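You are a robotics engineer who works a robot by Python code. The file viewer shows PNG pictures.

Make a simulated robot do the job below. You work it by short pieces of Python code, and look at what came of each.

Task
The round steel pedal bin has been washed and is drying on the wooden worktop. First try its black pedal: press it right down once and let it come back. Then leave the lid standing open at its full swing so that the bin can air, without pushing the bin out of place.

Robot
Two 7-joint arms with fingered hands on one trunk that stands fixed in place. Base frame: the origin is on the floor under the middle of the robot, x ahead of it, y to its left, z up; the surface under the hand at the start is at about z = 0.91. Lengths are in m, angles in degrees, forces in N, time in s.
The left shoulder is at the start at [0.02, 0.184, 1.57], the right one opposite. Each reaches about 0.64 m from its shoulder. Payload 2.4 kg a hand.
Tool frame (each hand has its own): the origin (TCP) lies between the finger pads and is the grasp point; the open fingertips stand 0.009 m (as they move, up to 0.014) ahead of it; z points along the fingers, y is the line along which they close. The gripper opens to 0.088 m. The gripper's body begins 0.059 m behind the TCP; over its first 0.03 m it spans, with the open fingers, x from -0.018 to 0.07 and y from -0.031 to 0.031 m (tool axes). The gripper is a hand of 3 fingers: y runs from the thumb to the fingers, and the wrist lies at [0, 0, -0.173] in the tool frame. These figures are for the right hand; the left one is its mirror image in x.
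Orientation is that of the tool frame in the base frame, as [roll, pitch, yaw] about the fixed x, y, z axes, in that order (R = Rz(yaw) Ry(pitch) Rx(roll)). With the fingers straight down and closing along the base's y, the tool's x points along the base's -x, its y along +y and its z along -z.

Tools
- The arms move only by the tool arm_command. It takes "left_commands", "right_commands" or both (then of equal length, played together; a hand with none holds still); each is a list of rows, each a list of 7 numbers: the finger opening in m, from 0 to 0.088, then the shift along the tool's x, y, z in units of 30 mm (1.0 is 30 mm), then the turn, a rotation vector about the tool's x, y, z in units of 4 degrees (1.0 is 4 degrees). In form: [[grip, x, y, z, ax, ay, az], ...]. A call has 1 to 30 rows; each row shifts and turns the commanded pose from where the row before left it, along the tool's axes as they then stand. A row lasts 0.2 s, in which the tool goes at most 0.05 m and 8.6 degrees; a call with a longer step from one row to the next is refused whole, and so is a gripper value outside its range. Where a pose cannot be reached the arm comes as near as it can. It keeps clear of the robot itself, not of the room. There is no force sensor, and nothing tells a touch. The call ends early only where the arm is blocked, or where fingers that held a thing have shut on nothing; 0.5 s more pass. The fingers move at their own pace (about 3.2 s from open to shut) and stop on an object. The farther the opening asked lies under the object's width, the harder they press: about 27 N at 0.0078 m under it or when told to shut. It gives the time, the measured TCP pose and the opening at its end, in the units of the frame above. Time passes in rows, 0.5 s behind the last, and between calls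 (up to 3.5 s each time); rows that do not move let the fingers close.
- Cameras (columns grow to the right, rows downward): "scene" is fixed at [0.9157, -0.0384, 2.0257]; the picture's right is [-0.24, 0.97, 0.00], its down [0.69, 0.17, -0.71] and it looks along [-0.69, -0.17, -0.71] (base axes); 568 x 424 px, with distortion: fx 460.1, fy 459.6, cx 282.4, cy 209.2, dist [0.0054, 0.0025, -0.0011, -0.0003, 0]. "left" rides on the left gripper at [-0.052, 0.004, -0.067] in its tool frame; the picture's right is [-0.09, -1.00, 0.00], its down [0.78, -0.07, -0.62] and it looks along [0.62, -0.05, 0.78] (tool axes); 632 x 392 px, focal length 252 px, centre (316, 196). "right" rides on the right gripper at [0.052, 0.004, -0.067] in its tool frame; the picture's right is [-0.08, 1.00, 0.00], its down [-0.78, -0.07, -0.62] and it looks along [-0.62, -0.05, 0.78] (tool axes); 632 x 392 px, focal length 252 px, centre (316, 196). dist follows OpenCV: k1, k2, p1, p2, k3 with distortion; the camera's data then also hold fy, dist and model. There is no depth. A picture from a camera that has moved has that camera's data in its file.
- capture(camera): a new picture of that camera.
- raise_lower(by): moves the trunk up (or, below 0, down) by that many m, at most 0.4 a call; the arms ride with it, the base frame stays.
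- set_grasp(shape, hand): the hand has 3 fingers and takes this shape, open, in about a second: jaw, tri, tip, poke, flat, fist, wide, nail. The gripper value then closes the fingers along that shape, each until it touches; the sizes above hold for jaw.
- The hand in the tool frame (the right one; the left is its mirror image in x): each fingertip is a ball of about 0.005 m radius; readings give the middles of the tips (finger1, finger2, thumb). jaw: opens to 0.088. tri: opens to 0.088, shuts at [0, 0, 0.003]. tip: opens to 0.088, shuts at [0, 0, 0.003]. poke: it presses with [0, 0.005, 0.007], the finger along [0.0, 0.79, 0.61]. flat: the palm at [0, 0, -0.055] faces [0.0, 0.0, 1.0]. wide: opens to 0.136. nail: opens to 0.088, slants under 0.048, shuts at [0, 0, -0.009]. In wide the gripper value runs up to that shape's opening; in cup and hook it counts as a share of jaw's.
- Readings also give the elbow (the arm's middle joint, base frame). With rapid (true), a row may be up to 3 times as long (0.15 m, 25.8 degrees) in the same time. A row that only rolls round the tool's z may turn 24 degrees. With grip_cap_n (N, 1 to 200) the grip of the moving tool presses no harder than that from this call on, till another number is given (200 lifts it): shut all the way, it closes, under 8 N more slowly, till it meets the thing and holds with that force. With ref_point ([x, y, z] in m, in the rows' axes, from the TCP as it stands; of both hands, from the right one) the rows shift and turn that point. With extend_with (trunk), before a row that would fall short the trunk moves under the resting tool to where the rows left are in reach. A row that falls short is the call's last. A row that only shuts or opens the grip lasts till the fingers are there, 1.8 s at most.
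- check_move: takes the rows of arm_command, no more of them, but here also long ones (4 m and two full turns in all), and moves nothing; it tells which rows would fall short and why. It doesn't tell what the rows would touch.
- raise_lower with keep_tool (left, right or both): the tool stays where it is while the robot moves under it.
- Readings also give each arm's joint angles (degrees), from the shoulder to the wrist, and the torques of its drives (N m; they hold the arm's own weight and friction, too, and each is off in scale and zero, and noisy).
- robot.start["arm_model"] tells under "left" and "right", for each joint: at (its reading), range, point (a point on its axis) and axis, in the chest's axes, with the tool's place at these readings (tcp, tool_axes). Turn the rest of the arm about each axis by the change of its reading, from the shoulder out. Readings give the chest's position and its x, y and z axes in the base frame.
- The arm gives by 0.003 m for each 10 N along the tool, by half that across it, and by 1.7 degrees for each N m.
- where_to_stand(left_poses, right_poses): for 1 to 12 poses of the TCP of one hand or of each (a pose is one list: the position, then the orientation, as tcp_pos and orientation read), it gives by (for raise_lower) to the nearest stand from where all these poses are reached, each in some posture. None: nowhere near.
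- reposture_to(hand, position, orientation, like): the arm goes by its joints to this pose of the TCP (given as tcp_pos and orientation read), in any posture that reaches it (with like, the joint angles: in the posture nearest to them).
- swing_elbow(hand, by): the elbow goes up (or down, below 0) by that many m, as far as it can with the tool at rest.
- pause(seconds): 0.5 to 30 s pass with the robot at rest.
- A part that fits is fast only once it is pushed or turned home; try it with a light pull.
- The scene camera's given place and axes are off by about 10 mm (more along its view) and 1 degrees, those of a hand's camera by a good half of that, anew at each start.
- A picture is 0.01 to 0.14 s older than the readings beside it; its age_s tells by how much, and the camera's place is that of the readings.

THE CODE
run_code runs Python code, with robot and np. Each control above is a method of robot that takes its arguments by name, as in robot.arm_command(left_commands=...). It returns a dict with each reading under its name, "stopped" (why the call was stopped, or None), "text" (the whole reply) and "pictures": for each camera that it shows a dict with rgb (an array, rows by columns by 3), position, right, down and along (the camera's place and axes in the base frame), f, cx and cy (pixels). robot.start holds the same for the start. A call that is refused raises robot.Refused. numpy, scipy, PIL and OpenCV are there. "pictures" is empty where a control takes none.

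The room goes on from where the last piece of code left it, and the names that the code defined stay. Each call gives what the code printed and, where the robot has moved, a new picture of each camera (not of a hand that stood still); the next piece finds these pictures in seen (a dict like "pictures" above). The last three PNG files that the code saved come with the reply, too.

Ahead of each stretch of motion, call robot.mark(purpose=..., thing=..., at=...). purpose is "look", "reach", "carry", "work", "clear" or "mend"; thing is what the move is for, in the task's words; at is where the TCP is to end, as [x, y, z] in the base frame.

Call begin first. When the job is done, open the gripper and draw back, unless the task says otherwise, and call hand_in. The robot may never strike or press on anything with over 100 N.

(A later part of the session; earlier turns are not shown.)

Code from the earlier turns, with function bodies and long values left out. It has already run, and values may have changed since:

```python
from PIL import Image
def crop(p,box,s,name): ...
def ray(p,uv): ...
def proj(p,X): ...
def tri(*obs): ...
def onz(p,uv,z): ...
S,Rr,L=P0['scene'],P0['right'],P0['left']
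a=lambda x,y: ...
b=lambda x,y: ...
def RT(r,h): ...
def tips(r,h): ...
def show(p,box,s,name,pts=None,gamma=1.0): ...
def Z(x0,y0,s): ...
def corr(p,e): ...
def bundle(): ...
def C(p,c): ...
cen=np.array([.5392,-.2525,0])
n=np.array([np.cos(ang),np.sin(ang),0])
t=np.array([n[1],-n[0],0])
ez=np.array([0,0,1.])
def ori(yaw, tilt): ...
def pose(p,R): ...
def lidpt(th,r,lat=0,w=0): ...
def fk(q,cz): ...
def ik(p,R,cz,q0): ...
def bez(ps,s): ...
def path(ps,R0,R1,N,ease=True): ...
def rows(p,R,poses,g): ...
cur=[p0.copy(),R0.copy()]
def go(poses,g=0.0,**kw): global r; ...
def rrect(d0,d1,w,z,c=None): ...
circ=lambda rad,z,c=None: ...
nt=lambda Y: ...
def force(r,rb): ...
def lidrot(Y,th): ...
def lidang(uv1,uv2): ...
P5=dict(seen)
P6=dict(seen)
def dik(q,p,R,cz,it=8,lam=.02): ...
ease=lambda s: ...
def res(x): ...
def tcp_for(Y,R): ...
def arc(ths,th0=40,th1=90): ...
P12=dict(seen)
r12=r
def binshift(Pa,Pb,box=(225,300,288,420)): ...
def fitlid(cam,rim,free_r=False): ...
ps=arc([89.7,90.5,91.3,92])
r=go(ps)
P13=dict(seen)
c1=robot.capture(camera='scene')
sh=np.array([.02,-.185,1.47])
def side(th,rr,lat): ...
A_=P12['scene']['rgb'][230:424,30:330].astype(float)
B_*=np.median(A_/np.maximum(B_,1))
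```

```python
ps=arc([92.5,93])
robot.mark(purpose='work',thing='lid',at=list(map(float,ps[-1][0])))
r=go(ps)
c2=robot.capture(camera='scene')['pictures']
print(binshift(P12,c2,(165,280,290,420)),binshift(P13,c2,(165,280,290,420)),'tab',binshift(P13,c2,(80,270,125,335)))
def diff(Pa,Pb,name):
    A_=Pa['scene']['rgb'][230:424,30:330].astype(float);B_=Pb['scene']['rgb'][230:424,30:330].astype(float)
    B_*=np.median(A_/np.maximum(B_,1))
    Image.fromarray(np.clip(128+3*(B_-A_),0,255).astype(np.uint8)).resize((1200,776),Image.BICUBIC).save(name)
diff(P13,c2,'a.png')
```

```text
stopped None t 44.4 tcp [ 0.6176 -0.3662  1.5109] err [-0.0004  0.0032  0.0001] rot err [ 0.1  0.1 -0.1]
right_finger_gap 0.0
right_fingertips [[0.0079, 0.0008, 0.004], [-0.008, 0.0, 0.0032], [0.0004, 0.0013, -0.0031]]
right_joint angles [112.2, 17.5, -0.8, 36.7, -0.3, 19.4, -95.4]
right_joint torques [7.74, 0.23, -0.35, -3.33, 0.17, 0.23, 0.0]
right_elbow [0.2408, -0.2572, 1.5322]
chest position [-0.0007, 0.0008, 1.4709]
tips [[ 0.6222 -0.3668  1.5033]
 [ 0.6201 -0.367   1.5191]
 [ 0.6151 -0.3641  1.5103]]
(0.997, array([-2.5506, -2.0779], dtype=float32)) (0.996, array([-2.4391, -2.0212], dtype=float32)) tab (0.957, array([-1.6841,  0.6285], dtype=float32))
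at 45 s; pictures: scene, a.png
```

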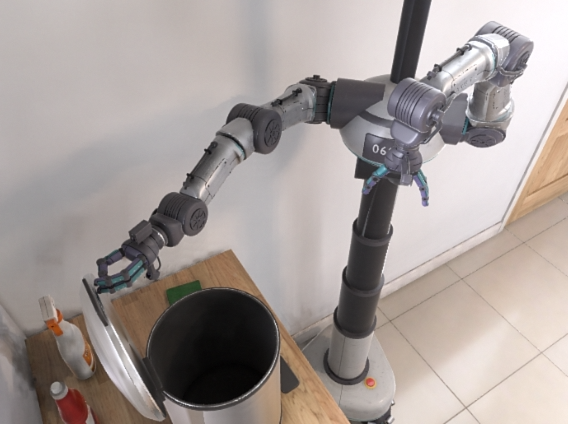

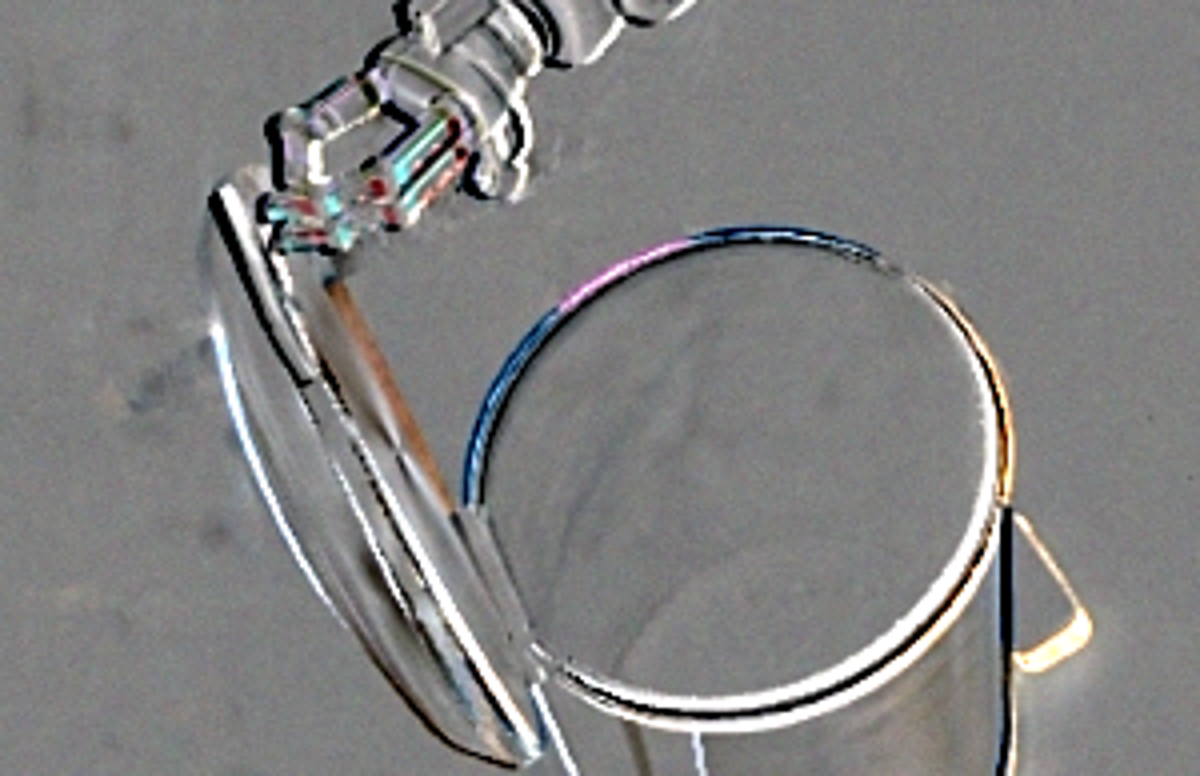

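```python
P14=dict(seen); r14=r
ps=arc([92.6,92.2,91.8,91.2,90.2,88.5,86.5,85])
robot.mark(purpose='clear',thing='lid',at=list(map(float,ps[-1][0])))
r=go(ps)
c3=robot.capture(camera='scene')['pictures']
print(binshift(P12,c3,(165,280,290,420)),binshift(P13,c3,(165,280,290,420)))
diff(P13,c3,'a.png')
```

```text
stopped None t 46.6 tcp [ 0.5934 -0.342   1.5096] err [-0.0001  0.0003 -0.0005] rot err [-0.2 -0.1  0.2]
right_finger_gap 0.0
right_fingertips [[0.0082, 0.0002, 0.0029], [-0.008, 0.0, 0.0032], [0.0004, 0.0013, -0.0031]]
right_joint angles [124.3, 15.8, -1.9, 60.9, 3.4, 31.6, -100.4]
right_joint torques [7.23, -1.76, 0.06, -2.39, 0.13, 0.3, 0.0]
right_elbow [0.2226, -0.2496, 1.5779]
chest position [-0.0009, -0.0005, 1.4715]
tips [[ 0.5967 -0.3428  1.5016]
 [ 0.596  -0.3427  1.5178]
 [ 0.5908 -0.3399  1.509 ]]
(0.996, array([-2.665 , -2.1943], dtype=float32)) (0.995, array([-2.5267, -2.1156], dtype=float32))
at 47 s; pictures: scene, right, a.png
```

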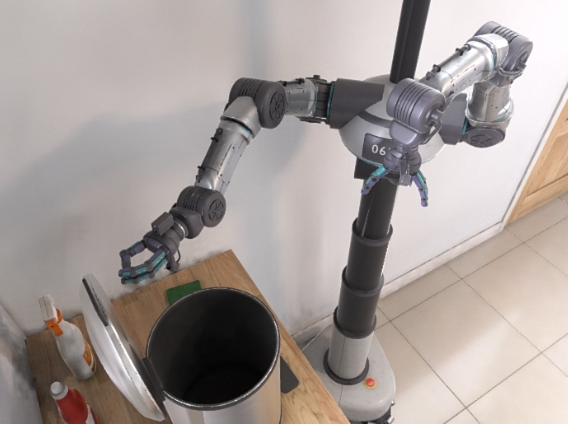

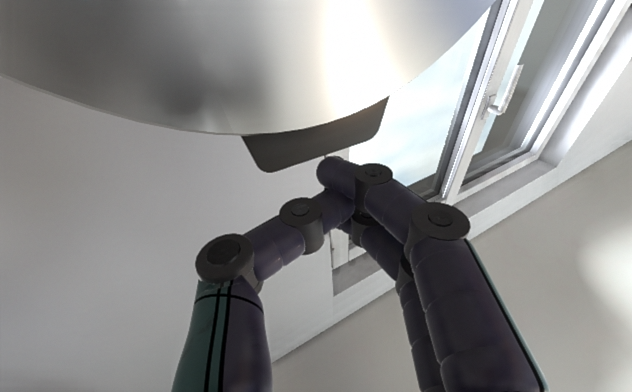

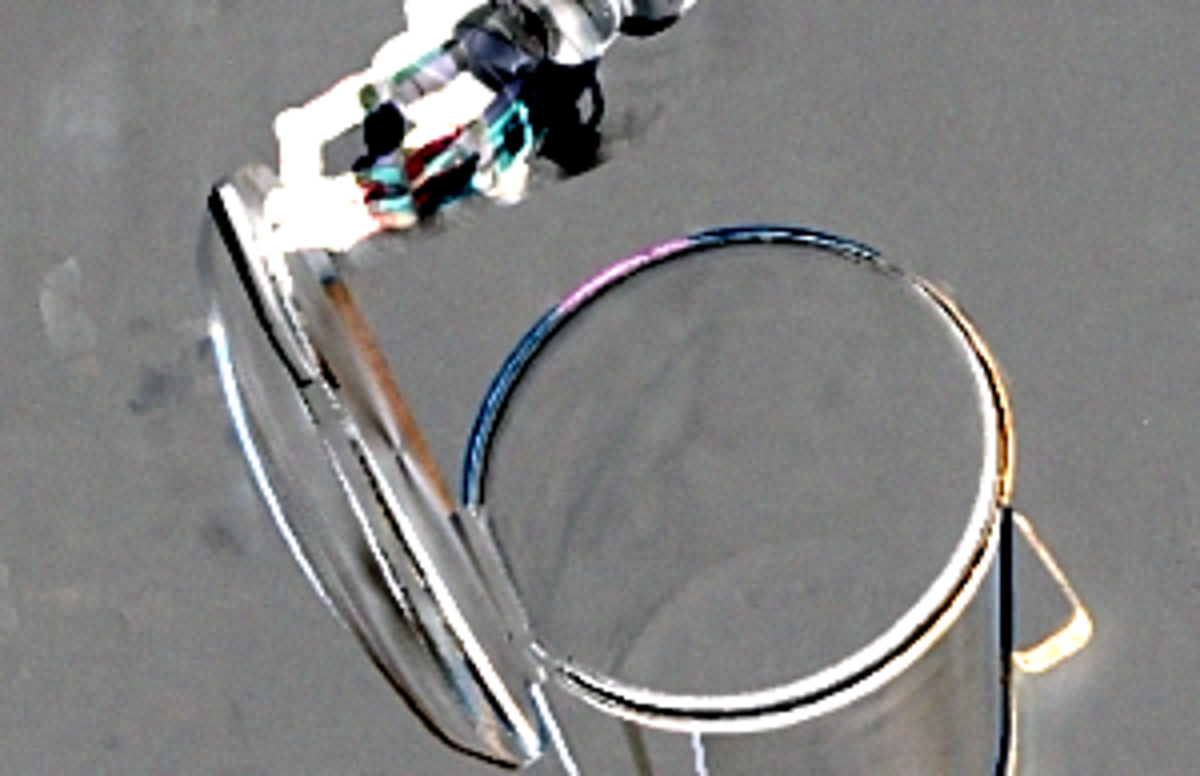

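```python
P15=dict(seen)
print('lid spring-back',binshift(c2,c3,(78,300,150,410)),'bin',binshift(c2,c3,(165,280,290,420)))
cs=C(S,'scene');u0=proj(cs,cen+1.256*ez)[0]
d=onz(cs,u0+binshift(P12,c3,(165,280,290,420))[1],1.256)-onz(cs,u0,1.256);print('bin shift',d,np.linalg.norm(d),d@n,d@t)
diff(c2,c3,'a.png')
A_=P13['scene']['rgb'][250:424,60:320];B_=c3['scene']['rgb'][250:424,60:320]
Image.fromarray((255*(np.vstack([A_,B_])/255.)**.7).astype(np.uint8)).resize((1040,1392),Image.BICUBIC).save('b.png')
```

```text
lid spring-back (0.998, array([ 0.0476, -0.1297], dtype=float32)) bin (1.0, array([-0.1139, -0.1181], dtype=float32))
bin shift [-0.0031 -0.0063  0.    ] 0.007024785785840224 -0.002423927469137219 -0.006593344444309344
at 47 s; pictures: a.png, b.png
```

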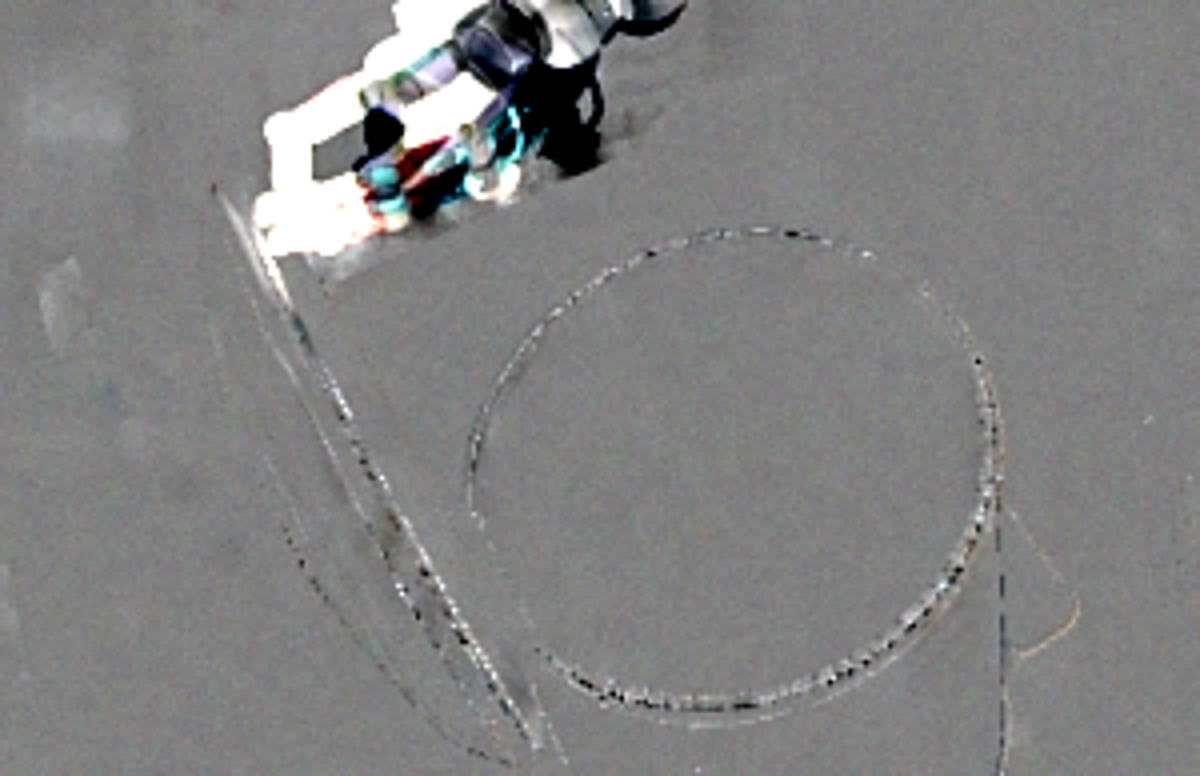

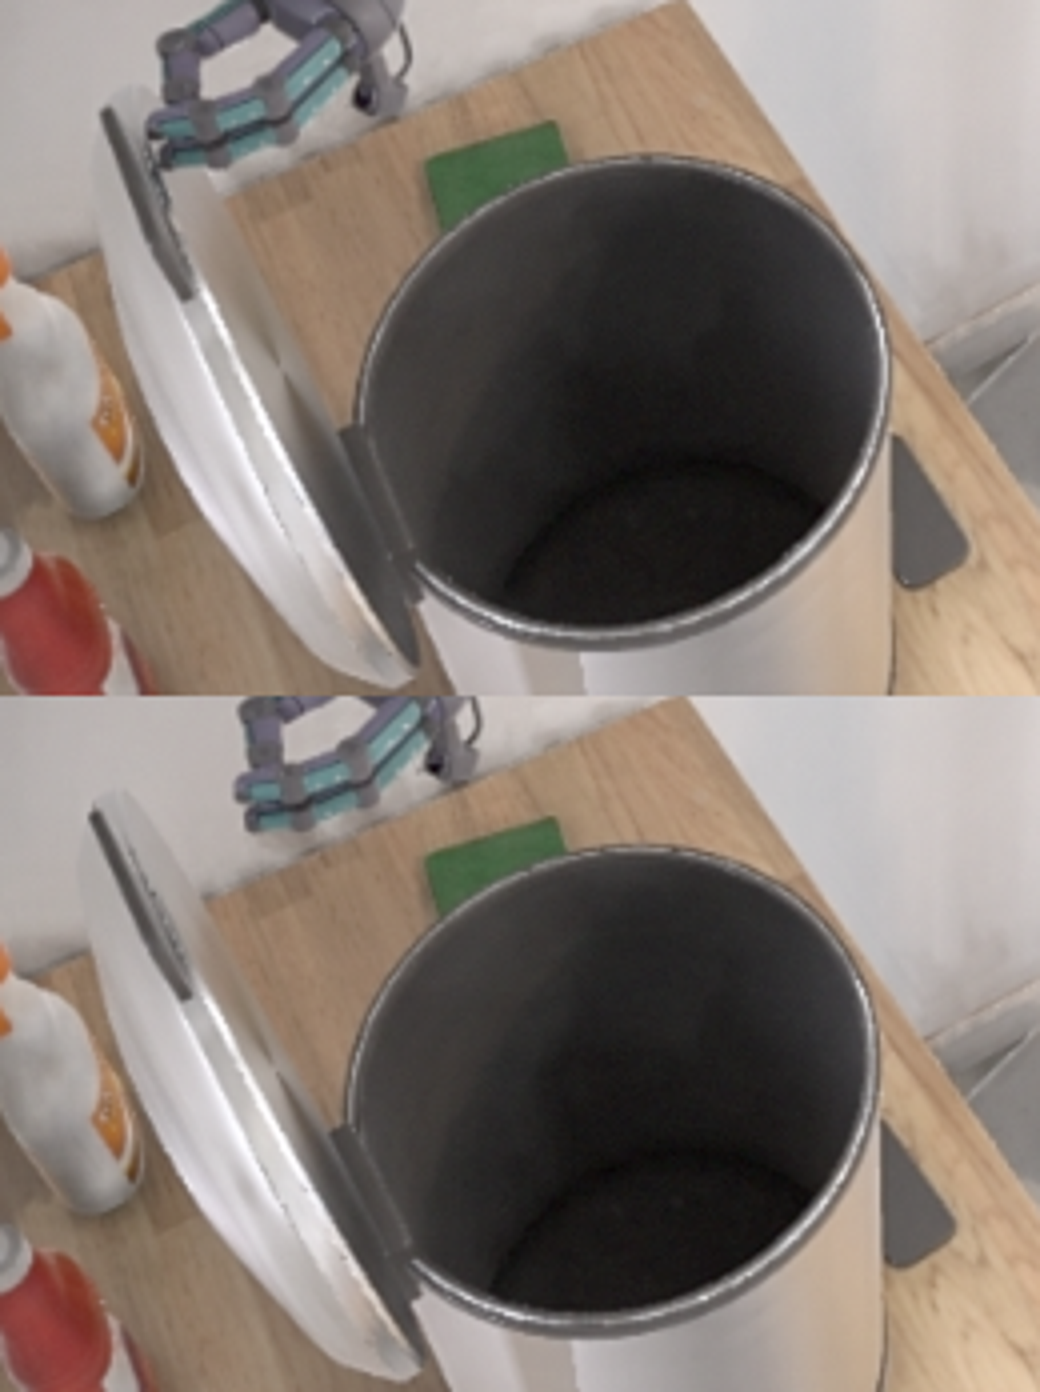

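```python
pe=np.array([.43,-.25,1.53])
ps=path([cur[0],pe],cur[1],ori(-10,80),14)
ck=robot.check_move(right_commands=rows(cur[0],cur[1],ps,.088))['text'];print(ck)
if 'every row is in reach' in ck:
    robot.mark(purpose='clear',thing='lid',at=list(map(float,pe)))
    r=go(ps,g=.088)
    c4=robot.capture(camera='scene')['pictures']
    print('lid',binshift(c3,c4,(78,300,150,410)),'bin',binshift(c3,c4,(165,280,290,420)))
```

```text
every row is in reach
right fingertips at the last pose, as now bent (base frame): [[0.431, -0.248, 1.522], [0.434, -0.25, 1.538], [0.427, -0.247, 1.531]]
stopped None t 49.8 tcp [ 0.4303 -0.247   1.5303] err [0.0003 0.003  0.0003] rot err [-0.3  0.1  0.1]
right_finger_gap 0.0869
right_fingertips [[0.0083, 0.0498, 0.003], [-0.0086, 0.0488, 0.0032], [-0.0004, -0.05, 0.0018]]
right_joint angles [169.5, 4.3, -6.1, 124.7, 6.5, 35.8, -98.0]
right_joint torques [3.27, -1.03, -0.29, -2.61, -0.01, 0.15, 0.03]
right_elbow [0.0871, -0.2064, 1.6977]
chest position [0.0013, 0.0002, 1.4706]
tips [[ 0.4403 -0.1982  1.5214]
 [ 0.4433 -0.1997  1.538 ]
 [ 0.4235 -0.2966  1.5306]]
lid (1.0, array([0.0006, 0.0162], dtype=float32)) bin (1.0, array([-0.001 , -0.0094], dtype=float32))
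at 50 s; pictures: scene, right
```

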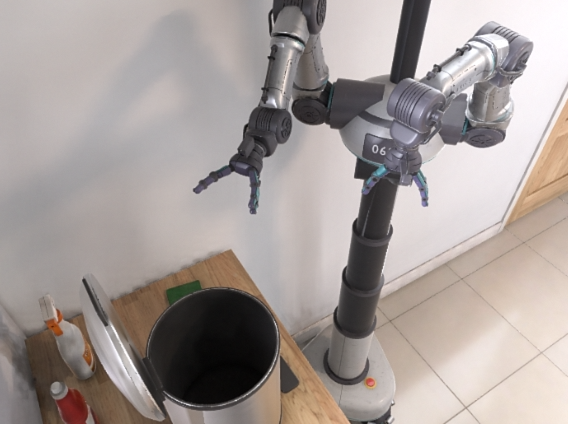

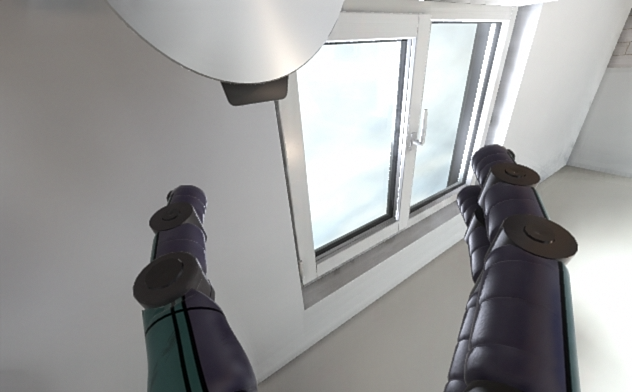

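Request:
hand_in()

```text
Handed in.
```

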